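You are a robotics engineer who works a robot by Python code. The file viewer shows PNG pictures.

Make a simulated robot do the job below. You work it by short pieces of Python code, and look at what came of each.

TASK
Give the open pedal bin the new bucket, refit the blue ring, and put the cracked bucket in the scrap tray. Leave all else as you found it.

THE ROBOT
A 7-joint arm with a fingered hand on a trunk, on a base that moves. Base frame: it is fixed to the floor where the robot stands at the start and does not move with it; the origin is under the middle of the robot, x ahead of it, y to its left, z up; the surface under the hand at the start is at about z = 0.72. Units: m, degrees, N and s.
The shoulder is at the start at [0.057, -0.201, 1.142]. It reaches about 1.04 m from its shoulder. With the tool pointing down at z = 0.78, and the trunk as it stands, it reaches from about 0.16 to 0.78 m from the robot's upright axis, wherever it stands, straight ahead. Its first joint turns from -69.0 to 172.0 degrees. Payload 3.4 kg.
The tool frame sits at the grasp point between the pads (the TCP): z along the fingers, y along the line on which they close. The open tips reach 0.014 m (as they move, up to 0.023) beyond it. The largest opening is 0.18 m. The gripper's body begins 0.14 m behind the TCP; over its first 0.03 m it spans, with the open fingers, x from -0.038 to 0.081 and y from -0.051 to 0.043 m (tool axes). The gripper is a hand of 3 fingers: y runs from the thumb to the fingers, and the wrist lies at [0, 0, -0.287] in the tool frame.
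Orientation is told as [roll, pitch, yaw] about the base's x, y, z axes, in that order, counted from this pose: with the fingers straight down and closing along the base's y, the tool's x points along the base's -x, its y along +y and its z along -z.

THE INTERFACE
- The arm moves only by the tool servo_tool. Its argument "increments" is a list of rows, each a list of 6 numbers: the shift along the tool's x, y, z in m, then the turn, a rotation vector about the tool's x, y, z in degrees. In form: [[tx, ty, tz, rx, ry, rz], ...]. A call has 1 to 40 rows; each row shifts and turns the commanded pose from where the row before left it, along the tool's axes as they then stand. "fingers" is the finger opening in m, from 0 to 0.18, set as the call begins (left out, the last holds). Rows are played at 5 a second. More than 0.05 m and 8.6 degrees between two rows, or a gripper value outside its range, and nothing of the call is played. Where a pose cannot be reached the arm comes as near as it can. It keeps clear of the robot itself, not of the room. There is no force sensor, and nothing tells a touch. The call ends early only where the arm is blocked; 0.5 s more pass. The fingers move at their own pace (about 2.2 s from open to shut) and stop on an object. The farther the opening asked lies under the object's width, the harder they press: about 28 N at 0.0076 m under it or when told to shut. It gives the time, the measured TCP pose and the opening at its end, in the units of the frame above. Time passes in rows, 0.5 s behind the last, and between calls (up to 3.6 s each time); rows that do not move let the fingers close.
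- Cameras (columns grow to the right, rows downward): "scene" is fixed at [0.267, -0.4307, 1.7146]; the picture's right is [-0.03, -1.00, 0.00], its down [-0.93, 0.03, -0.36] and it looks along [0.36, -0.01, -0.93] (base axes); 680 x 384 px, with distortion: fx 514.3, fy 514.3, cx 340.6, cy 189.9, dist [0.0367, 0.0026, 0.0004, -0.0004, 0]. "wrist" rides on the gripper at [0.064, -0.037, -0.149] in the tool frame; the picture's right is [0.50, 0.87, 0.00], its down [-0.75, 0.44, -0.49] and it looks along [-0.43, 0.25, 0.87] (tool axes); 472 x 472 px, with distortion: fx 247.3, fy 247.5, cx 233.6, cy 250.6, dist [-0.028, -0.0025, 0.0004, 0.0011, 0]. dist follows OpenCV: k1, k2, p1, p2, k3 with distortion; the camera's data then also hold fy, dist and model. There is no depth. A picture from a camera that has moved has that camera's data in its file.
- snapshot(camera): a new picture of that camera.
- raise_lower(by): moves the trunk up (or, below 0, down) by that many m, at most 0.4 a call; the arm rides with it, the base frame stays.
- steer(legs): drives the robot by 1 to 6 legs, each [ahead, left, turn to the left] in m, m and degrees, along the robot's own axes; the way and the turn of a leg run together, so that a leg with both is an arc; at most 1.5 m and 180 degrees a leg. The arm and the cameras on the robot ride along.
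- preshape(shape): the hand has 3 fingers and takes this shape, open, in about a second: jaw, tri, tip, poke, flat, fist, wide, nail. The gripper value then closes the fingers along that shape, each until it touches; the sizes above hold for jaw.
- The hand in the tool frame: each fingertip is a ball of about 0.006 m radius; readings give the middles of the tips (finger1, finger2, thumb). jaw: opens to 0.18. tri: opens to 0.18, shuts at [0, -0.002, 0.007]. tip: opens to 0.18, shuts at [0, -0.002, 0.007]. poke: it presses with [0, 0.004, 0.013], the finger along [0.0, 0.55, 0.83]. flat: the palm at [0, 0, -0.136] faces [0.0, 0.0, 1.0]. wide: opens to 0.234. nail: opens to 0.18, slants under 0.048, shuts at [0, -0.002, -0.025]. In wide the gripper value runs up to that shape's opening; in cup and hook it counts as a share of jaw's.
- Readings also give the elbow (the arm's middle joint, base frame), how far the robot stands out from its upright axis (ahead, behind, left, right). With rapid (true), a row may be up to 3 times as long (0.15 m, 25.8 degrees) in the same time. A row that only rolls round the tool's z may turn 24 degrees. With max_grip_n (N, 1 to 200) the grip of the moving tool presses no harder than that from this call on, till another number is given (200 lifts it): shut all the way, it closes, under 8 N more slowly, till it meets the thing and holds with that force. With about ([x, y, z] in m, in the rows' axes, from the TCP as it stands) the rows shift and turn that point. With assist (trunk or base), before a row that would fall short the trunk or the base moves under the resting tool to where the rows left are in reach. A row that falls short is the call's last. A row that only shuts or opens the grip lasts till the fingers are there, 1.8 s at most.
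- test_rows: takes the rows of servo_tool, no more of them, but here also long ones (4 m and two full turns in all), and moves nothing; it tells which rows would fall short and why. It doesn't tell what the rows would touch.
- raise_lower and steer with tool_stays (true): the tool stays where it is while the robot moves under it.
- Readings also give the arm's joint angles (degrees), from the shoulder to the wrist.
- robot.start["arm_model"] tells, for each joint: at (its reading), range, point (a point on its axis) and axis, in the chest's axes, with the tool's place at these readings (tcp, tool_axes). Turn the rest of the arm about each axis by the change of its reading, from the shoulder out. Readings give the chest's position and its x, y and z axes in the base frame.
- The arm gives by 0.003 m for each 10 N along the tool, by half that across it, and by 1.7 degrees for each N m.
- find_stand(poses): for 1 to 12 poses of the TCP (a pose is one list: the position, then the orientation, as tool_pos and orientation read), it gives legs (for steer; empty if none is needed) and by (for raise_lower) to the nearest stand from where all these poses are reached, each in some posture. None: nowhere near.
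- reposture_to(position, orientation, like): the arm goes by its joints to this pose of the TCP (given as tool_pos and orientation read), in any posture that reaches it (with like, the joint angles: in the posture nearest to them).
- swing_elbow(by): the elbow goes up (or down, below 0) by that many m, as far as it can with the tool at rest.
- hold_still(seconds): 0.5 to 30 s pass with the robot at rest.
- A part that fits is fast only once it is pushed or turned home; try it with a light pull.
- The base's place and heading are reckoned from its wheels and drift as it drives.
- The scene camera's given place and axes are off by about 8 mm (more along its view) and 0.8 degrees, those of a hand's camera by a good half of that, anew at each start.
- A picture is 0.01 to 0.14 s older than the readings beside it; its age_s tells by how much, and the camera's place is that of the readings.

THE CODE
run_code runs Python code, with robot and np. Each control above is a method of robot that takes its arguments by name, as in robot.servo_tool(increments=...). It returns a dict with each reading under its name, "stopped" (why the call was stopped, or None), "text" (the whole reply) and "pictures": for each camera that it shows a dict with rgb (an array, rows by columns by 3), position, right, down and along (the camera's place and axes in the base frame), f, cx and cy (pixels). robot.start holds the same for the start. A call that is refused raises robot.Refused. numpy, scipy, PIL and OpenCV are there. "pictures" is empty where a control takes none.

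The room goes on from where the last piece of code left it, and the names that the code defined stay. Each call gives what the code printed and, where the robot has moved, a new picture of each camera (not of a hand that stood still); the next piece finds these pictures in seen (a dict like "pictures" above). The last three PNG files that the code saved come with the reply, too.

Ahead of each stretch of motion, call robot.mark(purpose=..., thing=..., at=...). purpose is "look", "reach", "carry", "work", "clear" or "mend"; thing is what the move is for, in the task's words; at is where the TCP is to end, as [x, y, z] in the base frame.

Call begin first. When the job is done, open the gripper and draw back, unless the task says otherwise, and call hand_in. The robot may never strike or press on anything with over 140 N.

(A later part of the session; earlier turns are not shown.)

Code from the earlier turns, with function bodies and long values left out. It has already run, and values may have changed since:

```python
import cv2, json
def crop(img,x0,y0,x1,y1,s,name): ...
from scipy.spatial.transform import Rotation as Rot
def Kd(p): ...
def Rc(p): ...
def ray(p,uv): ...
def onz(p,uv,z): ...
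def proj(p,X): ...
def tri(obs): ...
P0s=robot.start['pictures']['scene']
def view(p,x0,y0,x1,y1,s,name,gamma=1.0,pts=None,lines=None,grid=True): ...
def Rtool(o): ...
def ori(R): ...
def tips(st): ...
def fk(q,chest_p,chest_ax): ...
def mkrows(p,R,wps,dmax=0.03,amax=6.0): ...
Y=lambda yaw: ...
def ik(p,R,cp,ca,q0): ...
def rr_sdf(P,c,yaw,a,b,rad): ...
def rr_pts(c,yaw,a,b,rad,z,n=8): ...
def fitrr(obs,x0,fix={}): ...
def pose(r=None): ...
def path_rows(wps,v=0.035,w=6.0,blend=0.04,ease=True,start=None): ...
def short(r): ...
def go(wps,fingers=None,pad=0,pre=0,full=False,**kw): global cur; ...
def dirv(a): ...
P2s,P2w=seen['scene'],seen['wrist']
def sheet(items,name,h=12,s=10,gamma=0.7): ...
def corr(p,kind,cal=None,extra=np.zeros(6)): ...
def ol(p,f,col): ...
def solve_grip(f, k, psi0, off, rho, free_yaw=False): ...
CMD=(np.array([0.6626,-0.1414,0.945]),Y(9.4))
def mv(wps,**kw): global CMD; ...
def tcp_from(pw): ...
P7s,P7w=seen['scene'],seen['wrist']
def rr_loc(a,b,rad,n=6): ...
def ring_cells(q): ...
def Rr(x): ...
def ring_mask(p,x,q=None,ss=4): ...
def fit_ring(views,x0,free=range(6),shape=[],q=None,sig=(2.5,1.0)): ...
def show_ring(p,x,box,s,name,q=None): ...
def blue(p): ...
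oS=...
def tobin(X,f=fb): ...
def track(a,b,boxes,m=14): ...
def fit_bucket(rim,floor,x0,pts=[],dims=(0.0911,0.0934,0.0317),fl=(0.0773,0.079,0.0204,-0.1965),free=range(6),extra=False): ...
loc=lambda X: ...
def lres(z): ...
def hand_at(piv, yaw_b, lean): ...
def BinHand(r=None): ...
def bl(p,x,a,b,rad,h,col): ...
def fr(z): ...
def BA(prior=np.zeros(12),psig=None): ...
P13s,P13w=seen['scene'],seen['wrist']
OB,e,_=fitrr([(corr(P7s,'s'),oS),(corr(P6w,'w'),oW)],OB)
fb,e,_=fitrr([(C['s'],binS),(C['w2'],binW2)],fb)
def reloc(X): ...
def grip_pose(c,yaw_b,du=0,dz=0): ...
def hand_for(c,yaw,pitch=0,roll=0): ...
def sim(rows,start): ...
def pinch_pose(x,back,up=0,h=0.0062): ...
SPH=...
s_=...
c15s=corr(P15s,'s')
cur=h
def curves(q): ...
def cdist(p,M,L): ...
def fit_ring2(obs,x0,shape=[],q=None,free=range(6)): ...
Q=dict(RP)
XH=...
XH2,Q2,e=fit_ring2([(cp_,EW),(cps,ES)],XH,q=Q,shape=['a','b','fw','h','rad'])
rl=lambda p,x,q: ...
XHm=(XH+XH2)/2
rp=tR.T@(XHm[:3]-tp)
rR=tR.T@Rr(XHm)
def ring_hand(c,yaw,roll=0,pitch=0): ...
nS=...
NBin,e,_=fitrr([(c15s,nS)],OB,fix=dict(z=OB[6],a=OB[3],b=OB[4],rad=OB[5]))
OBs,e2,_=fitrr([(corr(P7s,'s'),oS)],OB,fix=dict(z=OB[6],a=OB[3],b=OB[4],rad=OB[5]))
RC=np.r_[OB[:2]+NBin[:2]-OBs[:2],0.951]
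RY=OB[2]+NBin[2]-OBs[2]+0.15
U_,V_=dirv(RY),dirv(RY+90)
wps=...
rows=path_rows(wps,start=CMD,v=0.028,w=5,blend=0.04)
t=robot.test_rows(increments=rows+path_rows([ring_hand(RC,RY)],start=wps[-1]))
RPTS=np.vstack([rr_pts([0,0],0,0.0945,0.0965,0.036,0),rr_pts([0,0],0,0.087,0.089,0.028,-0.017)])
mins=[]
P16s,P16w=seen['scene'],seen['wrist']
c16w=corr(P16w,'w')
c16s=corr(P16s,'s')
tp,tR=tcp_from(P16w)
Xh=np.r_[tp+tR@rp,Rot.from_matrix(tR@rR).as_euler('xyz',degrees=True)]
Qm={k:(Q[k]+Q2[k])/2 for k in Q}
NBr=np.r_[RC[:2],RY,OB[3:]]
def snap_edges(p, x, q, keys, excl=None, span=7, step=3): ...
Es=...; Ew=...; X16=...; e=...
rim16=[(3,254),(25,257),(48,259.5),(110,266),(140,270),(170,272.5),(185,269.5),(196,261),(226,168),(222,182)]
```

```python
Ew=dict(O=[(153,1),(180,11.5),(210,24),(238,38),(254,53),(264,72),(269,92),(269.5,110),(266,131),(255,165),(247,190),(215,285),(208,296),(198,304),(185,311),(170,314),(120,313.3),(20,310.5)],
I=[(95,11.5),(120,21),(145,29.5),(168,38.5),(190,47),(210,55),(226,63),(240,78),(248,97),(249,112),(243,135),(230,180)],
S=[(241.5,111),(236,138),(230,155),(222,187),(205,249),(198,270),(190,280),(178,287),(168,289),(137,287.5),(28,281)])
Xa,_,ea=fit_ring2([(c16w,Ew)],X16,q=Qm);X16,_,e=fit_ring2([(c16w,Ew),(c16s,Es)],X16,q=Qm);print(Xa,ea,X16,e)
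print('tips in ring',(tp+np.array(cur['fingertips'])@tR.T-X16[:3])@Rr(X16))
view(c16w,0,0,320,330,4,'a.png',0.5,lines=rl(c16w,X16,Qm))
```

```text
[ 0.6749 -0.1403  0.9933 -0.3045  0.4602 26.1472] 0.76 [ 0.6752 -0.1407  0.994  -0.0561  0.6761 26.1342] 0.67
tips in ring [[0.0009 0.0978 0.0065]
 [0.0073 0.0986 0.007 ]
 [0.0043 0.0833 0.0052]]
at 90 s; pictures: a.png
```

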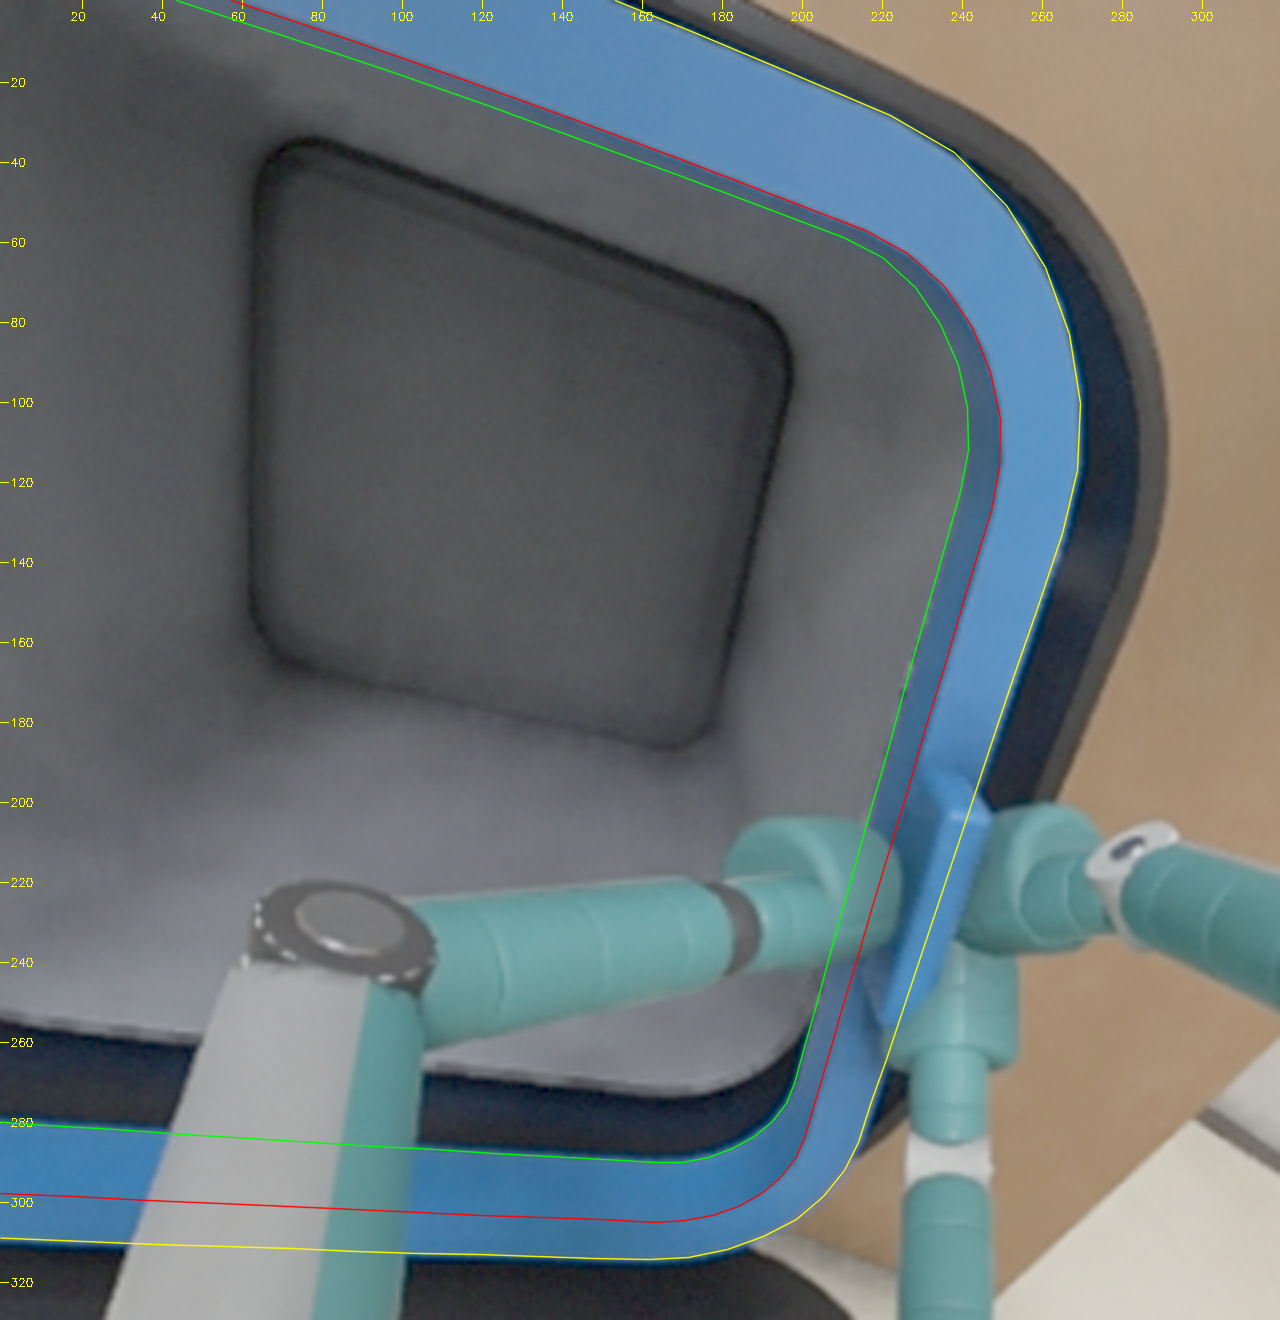

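```python
Xm=(Xa+X16)/2
rp=CMD[1].T@(Xm[:3]-CMD[0]);rR=CMD[1].T@Rr(Xm)
RC=np.array([0.6721,-0.141,0.951]);RY=24.15
wps=[ring_hand(RC+[0,0,0.033],RY),ring_hand(RC+[0,0,0.015],RY)]
robot.mark(purpose="carry",thing="blue ring",at=ring_hand(RC,RY)[0].tolist())
r=mv(wps,v=0.007,w=1.2,blend=0.003)
Wq=robot.snapshot(camera='wrist')['pictures']['wrist'];Sq=robot.snapshot(camera='scene')['pictures']['scene']
cq=corr(Wq,'w');cqs=corr(Sq,'s');tp,tR=tcp_from(Wq);print(tp-CMD[0])
rp2=tcp_from(P16w)[1].T@(Xm[:3]-tcp_from(P16w)[0]);rR2=tcp_from(P16w)[1].T@Rr(Xm)
Xq=np.r_[tp+tR@rp2,Rot.from_matrix(tR@rR2).as_euler('xyz',degrees=True)];print(Xq)
view(cq,0,0,320,330,4,'a.png',0.5,lines=rl(cq,Xq,Qm)+[ol(cq,NBr,(255,0,255))])
view(cqs,60,60,230,220,7,'b.png',0.55)
```

```text
7 rows
{'t': 92.2, 'tool_pos': [0.6407, -0.0561, 0.9772], 'orientation': [14.5, 0.8, 10.8], 'width': 0.0115, 'joint angles': [81.5, 27.2, -81.4, 62.0, -86.0, 84.8, 112.9], 'stopped': None}
tips [[0.0067, 0.0039, 0.006], [0.0007, 0.0062, 0.006], [0.0001, -0.0093, 0.0038]] chest [0.0097, -0.0049, 1.301]
[ 0.0002  0.0002 -0.0004]
[ 0.6718 -0.1415  0.966  -0.1706  0.0794 24.029 ]
at 92 s; pictures: scene, wrist, a.png, b.png
```

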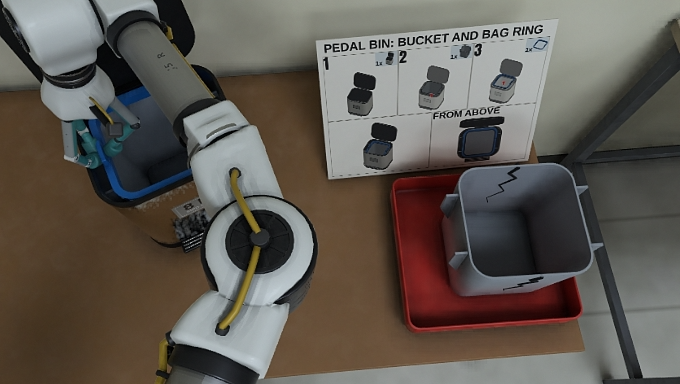

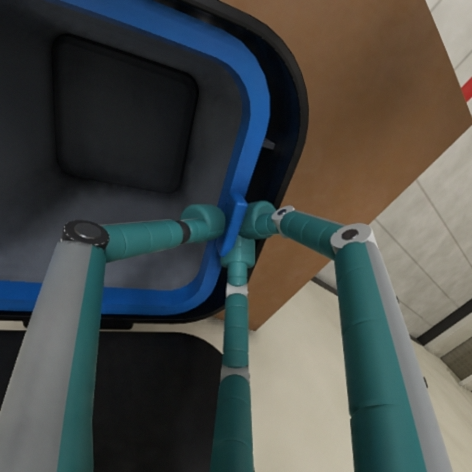

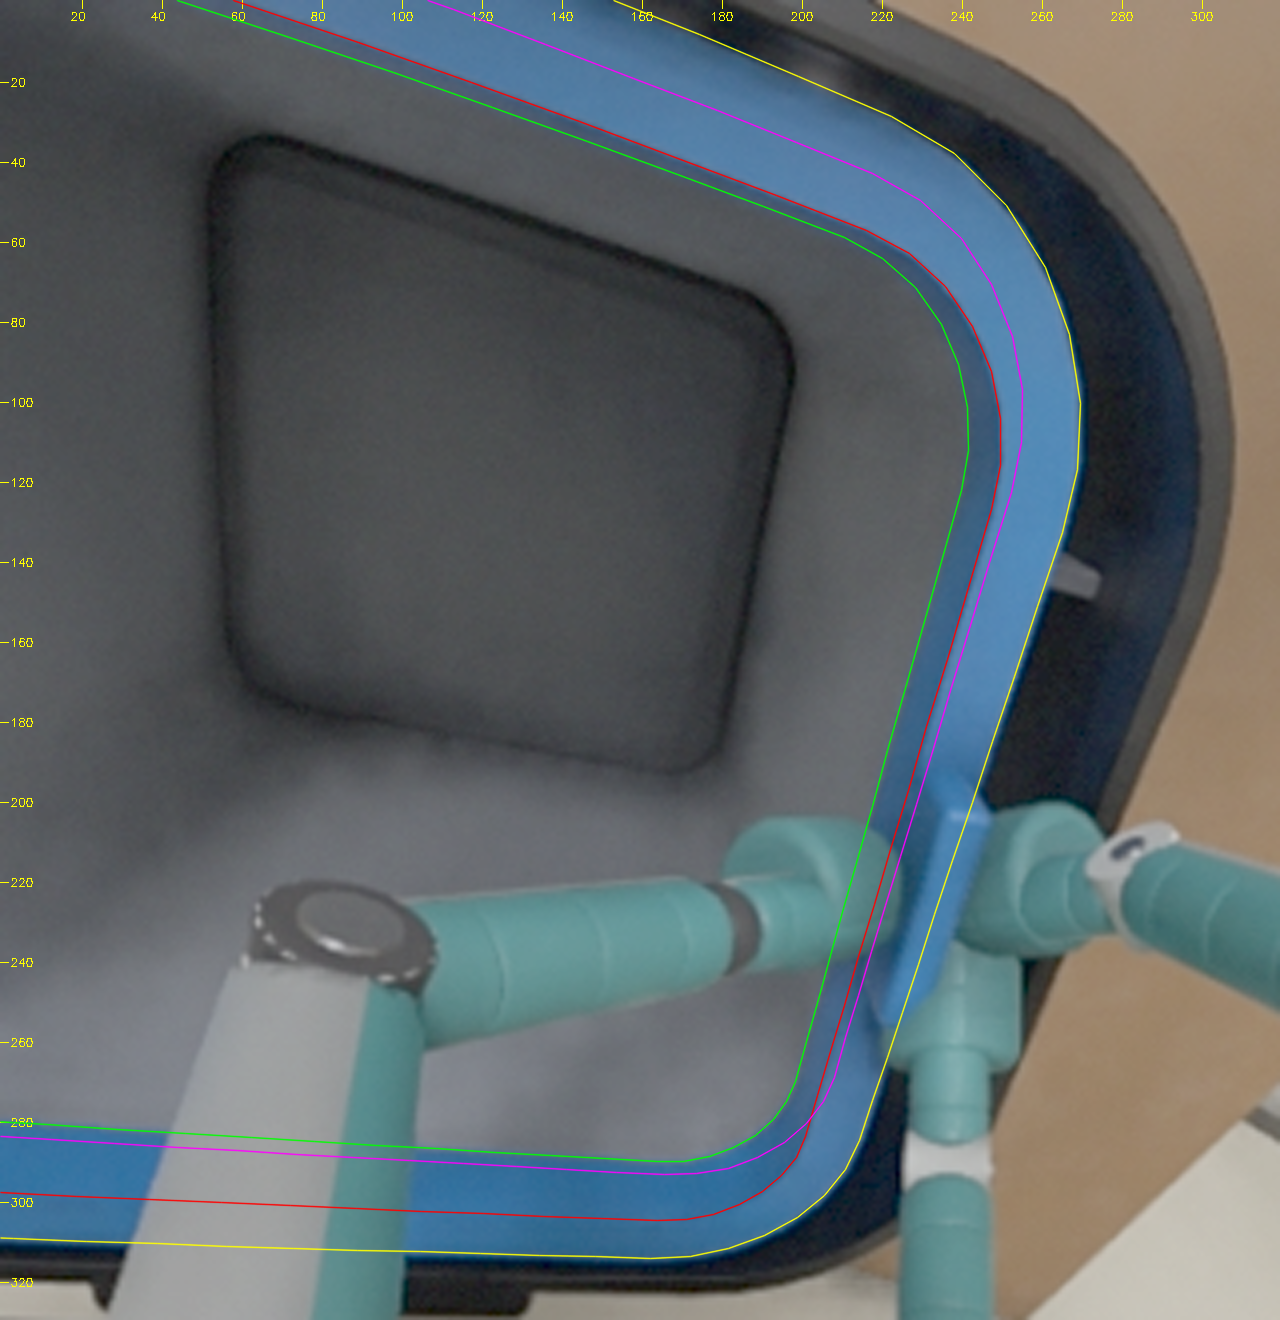

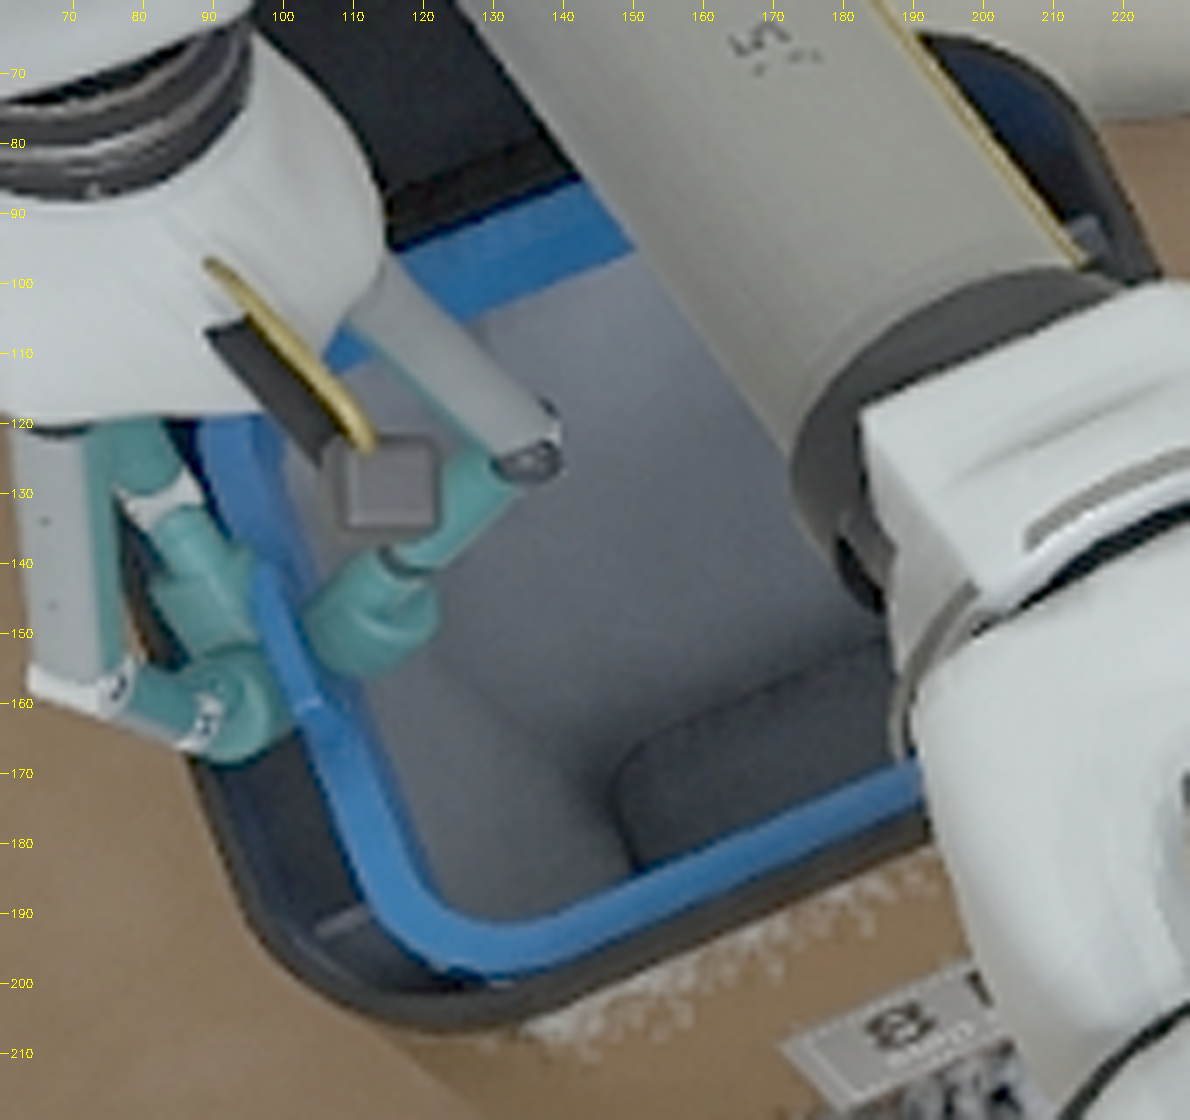

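```python
w=ring_hand(RC+[0,0,-0.004],RY)
robot.mark(purpose="work",thing="blue ring",at=w[0].tolist())
r=mv([w],v=0.006)
Wr=robot.snapshot(camera='wrist')['pictures']['wrist'];Sr=robot.snapshot(camera='scene')['pictures']['scene']
cq=corr(Wr,'w');cqs=corr(Sr,'s');tp,tR=tcp_from(Wr);print(tp-CMD[0])
Xq=np.r_[tp+tR@rp2,Rot.from_matrix(tR@rR2).as_euler('xyz',degrees=True)];print(Xq)
view(cq,0,0,320,330,4,'a.png',0.5,lines=rl(cq,Xq,Qm))
Xorig=np.r_[0.6735,-0.1412,0.951,0,0,24.3]
view(cqs,60,60,230,220,7,'b.png',0.55,lines=rl(cqs,Xq,Qm))
```

```text
6 rows
{'t': 93.6, 'tool_pos': [0.638, -0.0569, 0.9604], 'orientation': [14.5, 0.7, 10.7], 'width': 0.0115, 'joint angles': [80.2, 27.2, -81.7, 61.7, -86.5, 83.5, 112.4], 'stopped': None}
tips [[0.0067, 0.0039, 0.006], [0.0007, 0.0062, 0.006], [-0.0001, -0.0092, 0.0041]] chest [0.0094, -0.005, 1.3011]
[-0.0008 -0.0001  0.0018]
[ 0.6709 -0.1417  0.9491 -0.0714  0.066  24.0967]
at 94 s; pictures: scene, wrist, a.png, b.png
```

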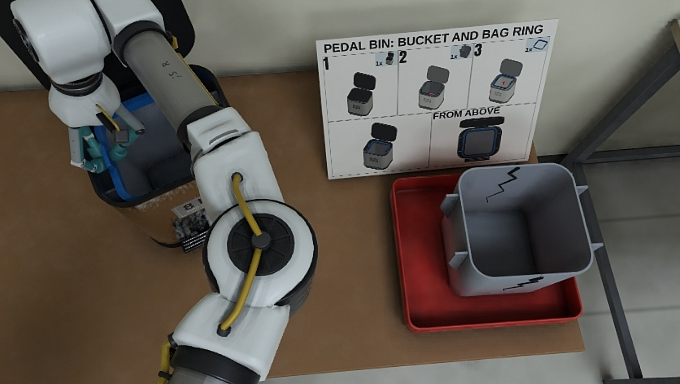

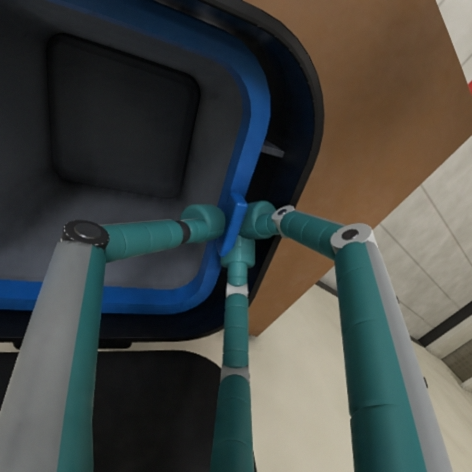

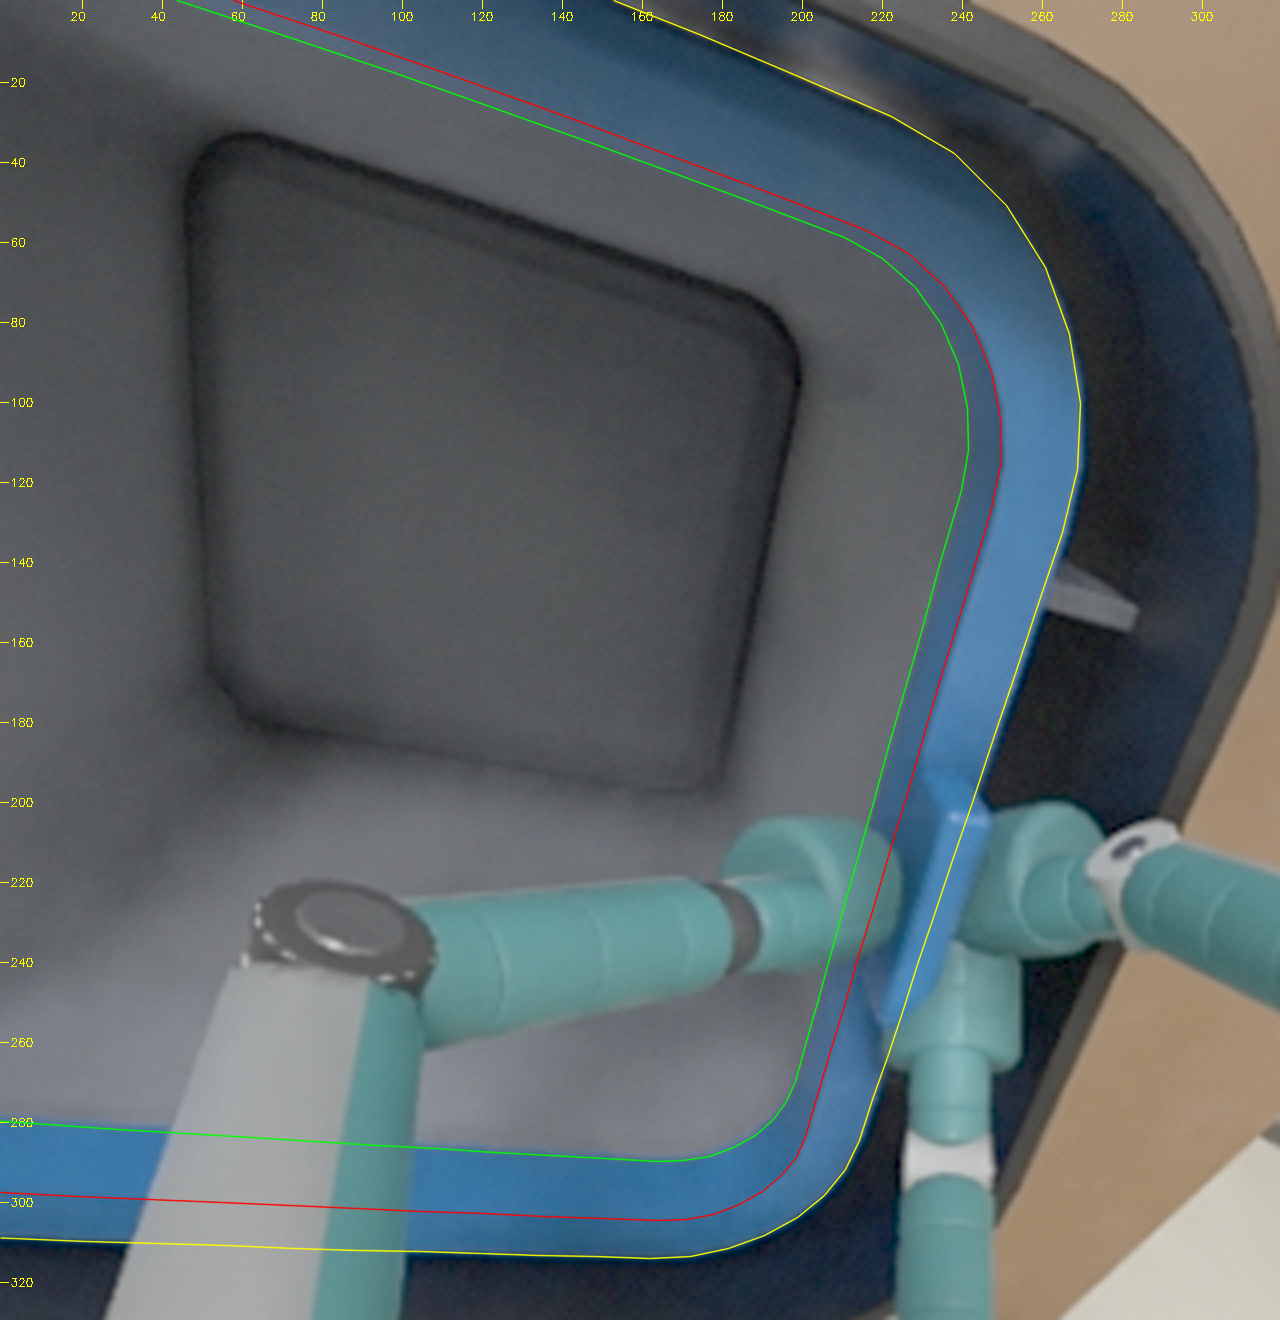

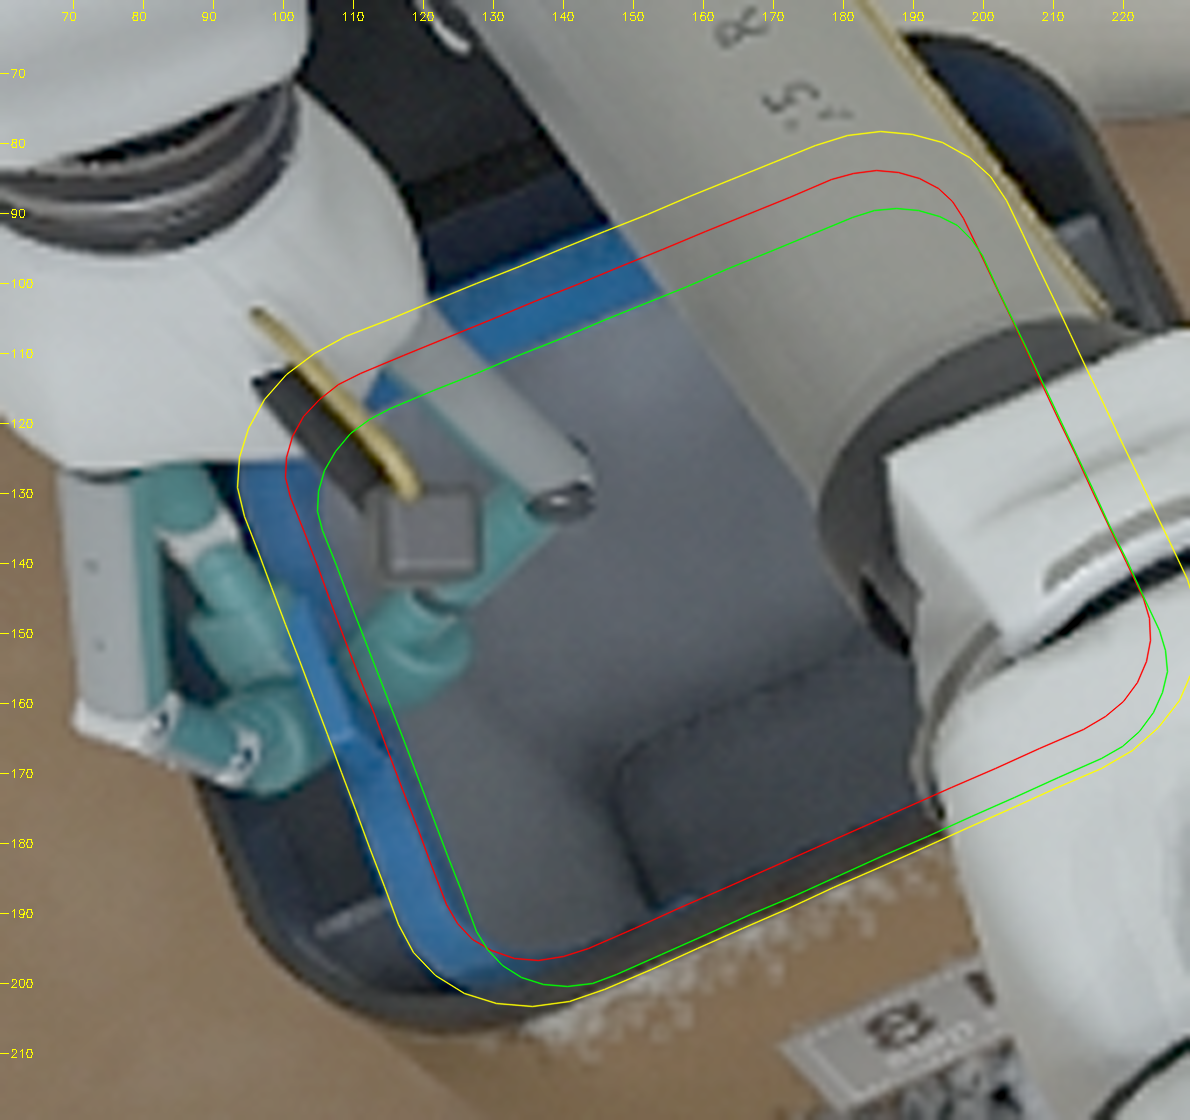

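```python
w=ring_hand(RC+[0,0,-0.008],RY)
robot.mark(purpose="work",thing="blue ring",at=w[0].tolist())
r=mv([w],v=0.003)
Ws=robot.snapshot(camera='wrist')['pictures']['wrist'];tp2,tR2=tcp_from(Ws);print('sank by',tp-tp2,'above aim',tp2-CMD[0])
print(track(Wr,Ws,[(255,135,292,162),(150,280,215,320),(225,30,280,110),(40,25,90,60)]))
w=ring_hand(RC+[0,0,-0.001],RY)
robot.mark(purpose="clear",thing="blue ring",at=w[0].tolist())
r=mv([w],fingers=0.028,pad=2,v=0.01)
```

```text
2 rows
{'t': 94.2, 'tool_pos': [0.6382, -0.057, 0.9599], 'orientation': [14.6, 0.7, 10.7], 'width': 0.0121, 'joint angles': [80.1, 27.1, -81.7, 61.4, -86.4, 83.4, 112.2], 'stopped': None}
tips [[0.0067, 0.0039, 0.006], [0.0007, 0.0062, 0.006], [-0.0001, -0.0092, 0.0041]] chest [0.0077, -0.0046, 1.3022]
sank by [-0.     -0.0001  0.0007] above aim [-0.0008  0.      0.0051]
[(0.5, 0.0, 0.99), (0.5, 0.3, 1.0), (0.2, -0.8, 1.0), (-0.6, -0.9, 1.0)]
3 rows
{'t': 95.5, 'tool_pos': [0.6403, -0.057, 0.9613], 'orientation': [14.4, 0.7, 10.8], 'width': 0.0329, 'joint angles': [80.2, 27.1, -81.7, 61.6, -86.5, 83.6, 112.4], 'stopped': None}
tips [[0.0151, 0.0083, 0.0059], [-0.018, 0.0107, 0.0068], [0.0003, -0.0237, 0.0071]] chest [0.0088, -0.0051, 1.302]
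at 95 s; pictures: scene, wrist
```

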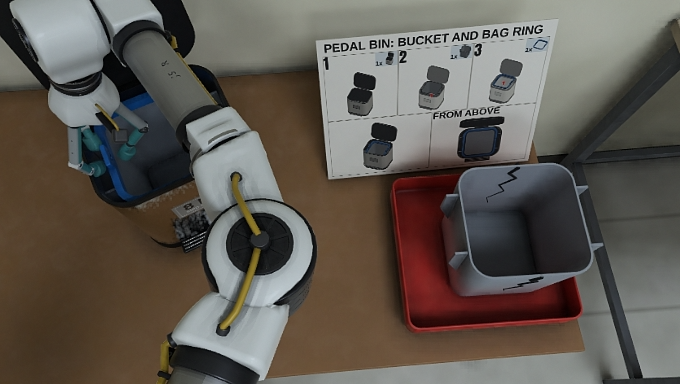

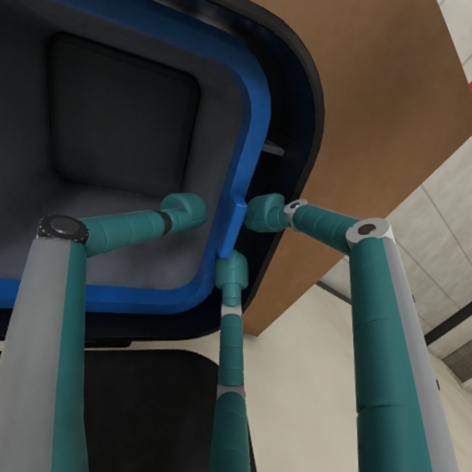

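```python
END=np.array([0.45,-0.38,1.08])
u1=(CMD[0]+[0,0,0.075]-0.008*dirv(RY+90),CMD[1])
wps=[(u1[0]+[-0.05,-0.06,0.04],Rtool([9,0,8])),(END,Y(0))]
t=robot.test_rows(increments=path_rows([u1],start=CMD,v=0.03)+path_rows(wps,start=u1));print(t['text'])
robot.mark(purpose="clear",thing="blue ring",at=END.tolist())
r=mv([u1],v=0.03)
Wt=robot.snapshot(camera='wrist')['pictures']['wrist']
if 'every row' in t['text']: r=mv(wps,fingers=0.18,blend=0.05)
Sz=robot.snapshot(camera='scene')['pictures']['scene']
view(Sz,60,50,280,260,6,'a.png',0.6)
view(Wt,0,0,330,330,3.5,'b.png',0.55)
```

```text
every row is in reach
fingertips at the last pose, as now bent (base frame): [[0.433, -0.372, 1.074], [0.467, -0.369, 1.073], [0.449, -0.403, 1.073]]
5 rows
{'t': 97.0, 'tool_pos': [0.6421, -0.0644, 1.0365], 'orientation': [14.5, 0.7, 10.7], 'width': 0.0277, 'joint angles': [85.8, 27.7, -79.9, 62.0, -84.2, 89.7, 113.5], 'stopped': None}
tips [[0.0178, 0.0099, 0.008], [-0.0167, 0.0099, 0.0076], [0.0001, -0.0217, 0.0061]] chest [0.0087, -0.005, 1.302]
13 rows
{'t': 100.2, 'tool_pos': [0.4485, -0.3822, 1.0795], 'orientation': [0.1, -0.2, 0.3], 'width': 0.1795, 'joint angles': [89.0, 75.5, -78.0, 102.9, -88.4, 100.0, 117.1], 'stopped': None}
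tips [[0.0839, 0.0482, 0.0072], [-0.0842, 0.0483, 0.0072], [-0.0001, -0.096, 0.0081]] chest [0.0058, -0.0068, 1.3043]
at 100 s; pictures: scene, wrist, a.png, b.png
```

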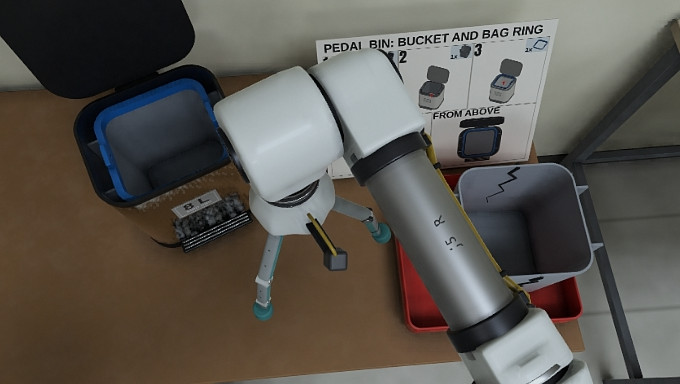

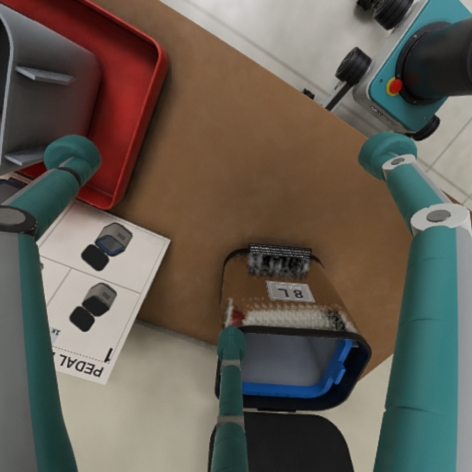

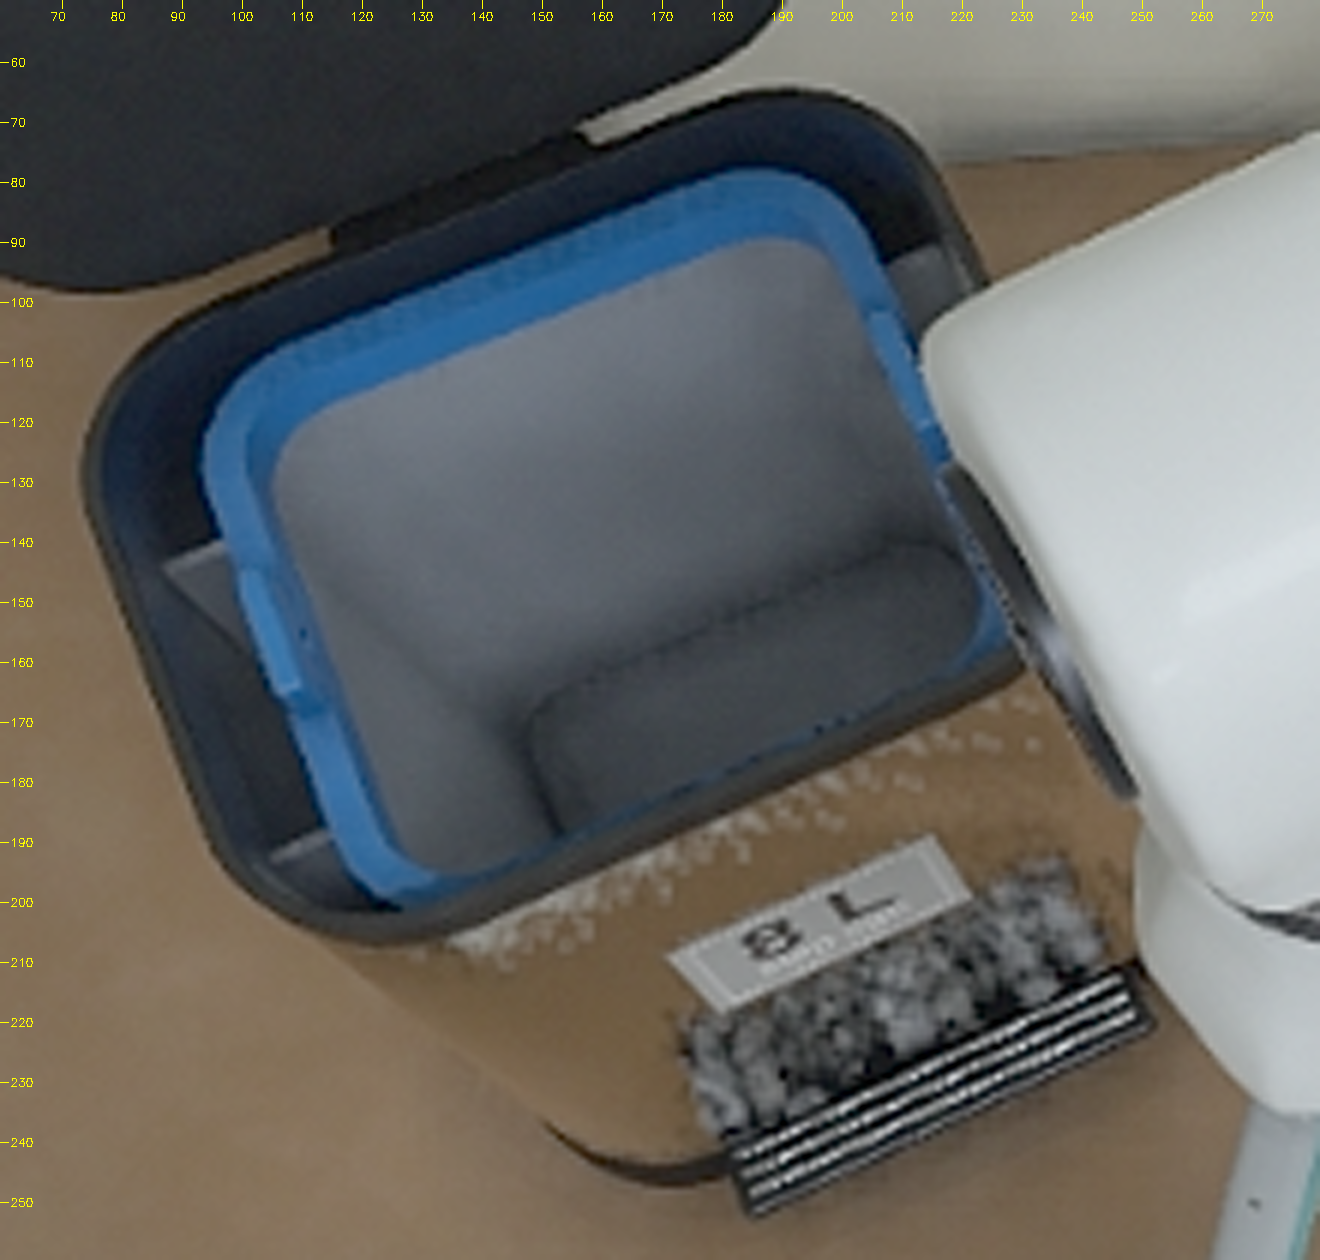

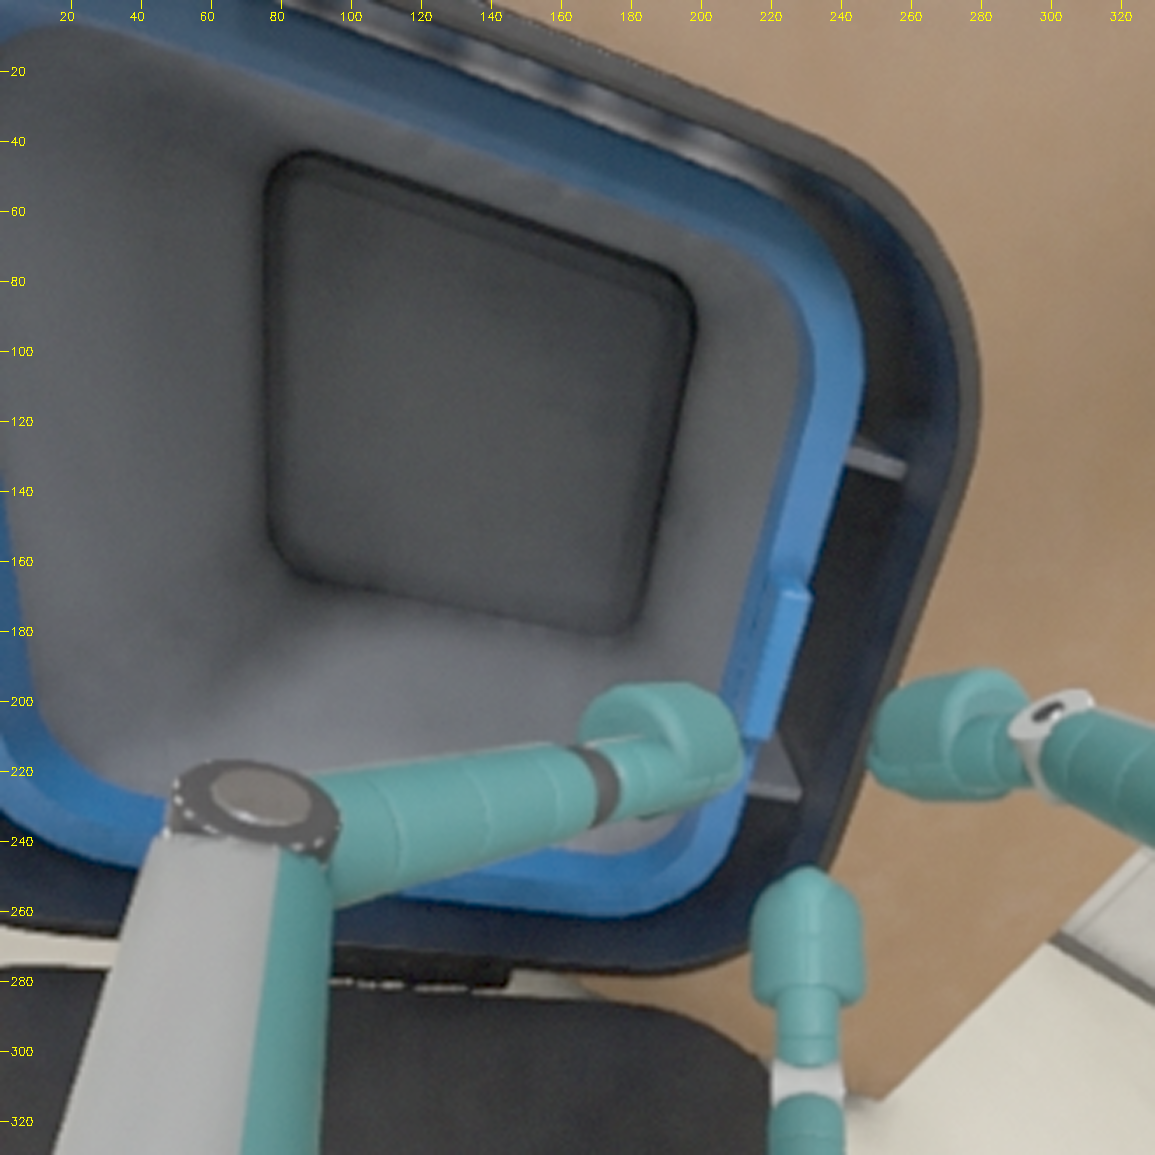

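```python
print('ring far-left, far-right, left tab',track(P0s,Sz,[(92,103,118,135),(175,75,203,95),(99,141,114,163)],m=5))
print('ring near-left',track(P2s,Sz,[(116,183,140,200)],m=5))
print('bin, lid',track(P0s,Sz,[(70,98,92,135),(170,60,215,72),(150,10,200,62),(20,60,70,100)],m=5))
print('sign',track(P0s,P16s,[(312,36,345,70),(525,14,562,55)],m=6),'tray',track(P0s,P16s,[(555,300,590,328)],m=6),track(P2s,P16s,[(400,305,430,338)],m=6))
print('old bucket since let go',track(P13s,Sz,[(480,160,525,205),(560,160,595,195)],m=5))
```

```text
ring far-left, far-right, left tab [(-0.1, -0.2, 0.99), (-0.0, 0.2, 0.99), (-0.1, 1.0, 0.97)]
ring near-left [(-0.8, -0.2, 0.98)]
bin, lid [(0.1, 0.1, 1.0), (-0.1, -0.1, 0.99), (-0.0, -0.0, 1.0), (0.0, -0.0, 1.0)]
sign [(0.1, -1.3, 0.98), (0.2, -0.0, 0.99)] tray [(0.2, 0.1, 1.0)] [(0.1, 0.0, 1.0)]
old bucket since let go [(-0.0, 0.0, 1.0), (0.0, -0.1, 1.0)]
at 100 s; pictures: none, as the robot has not moved
```

Request:
hand_in()

```text
Handed in.
```

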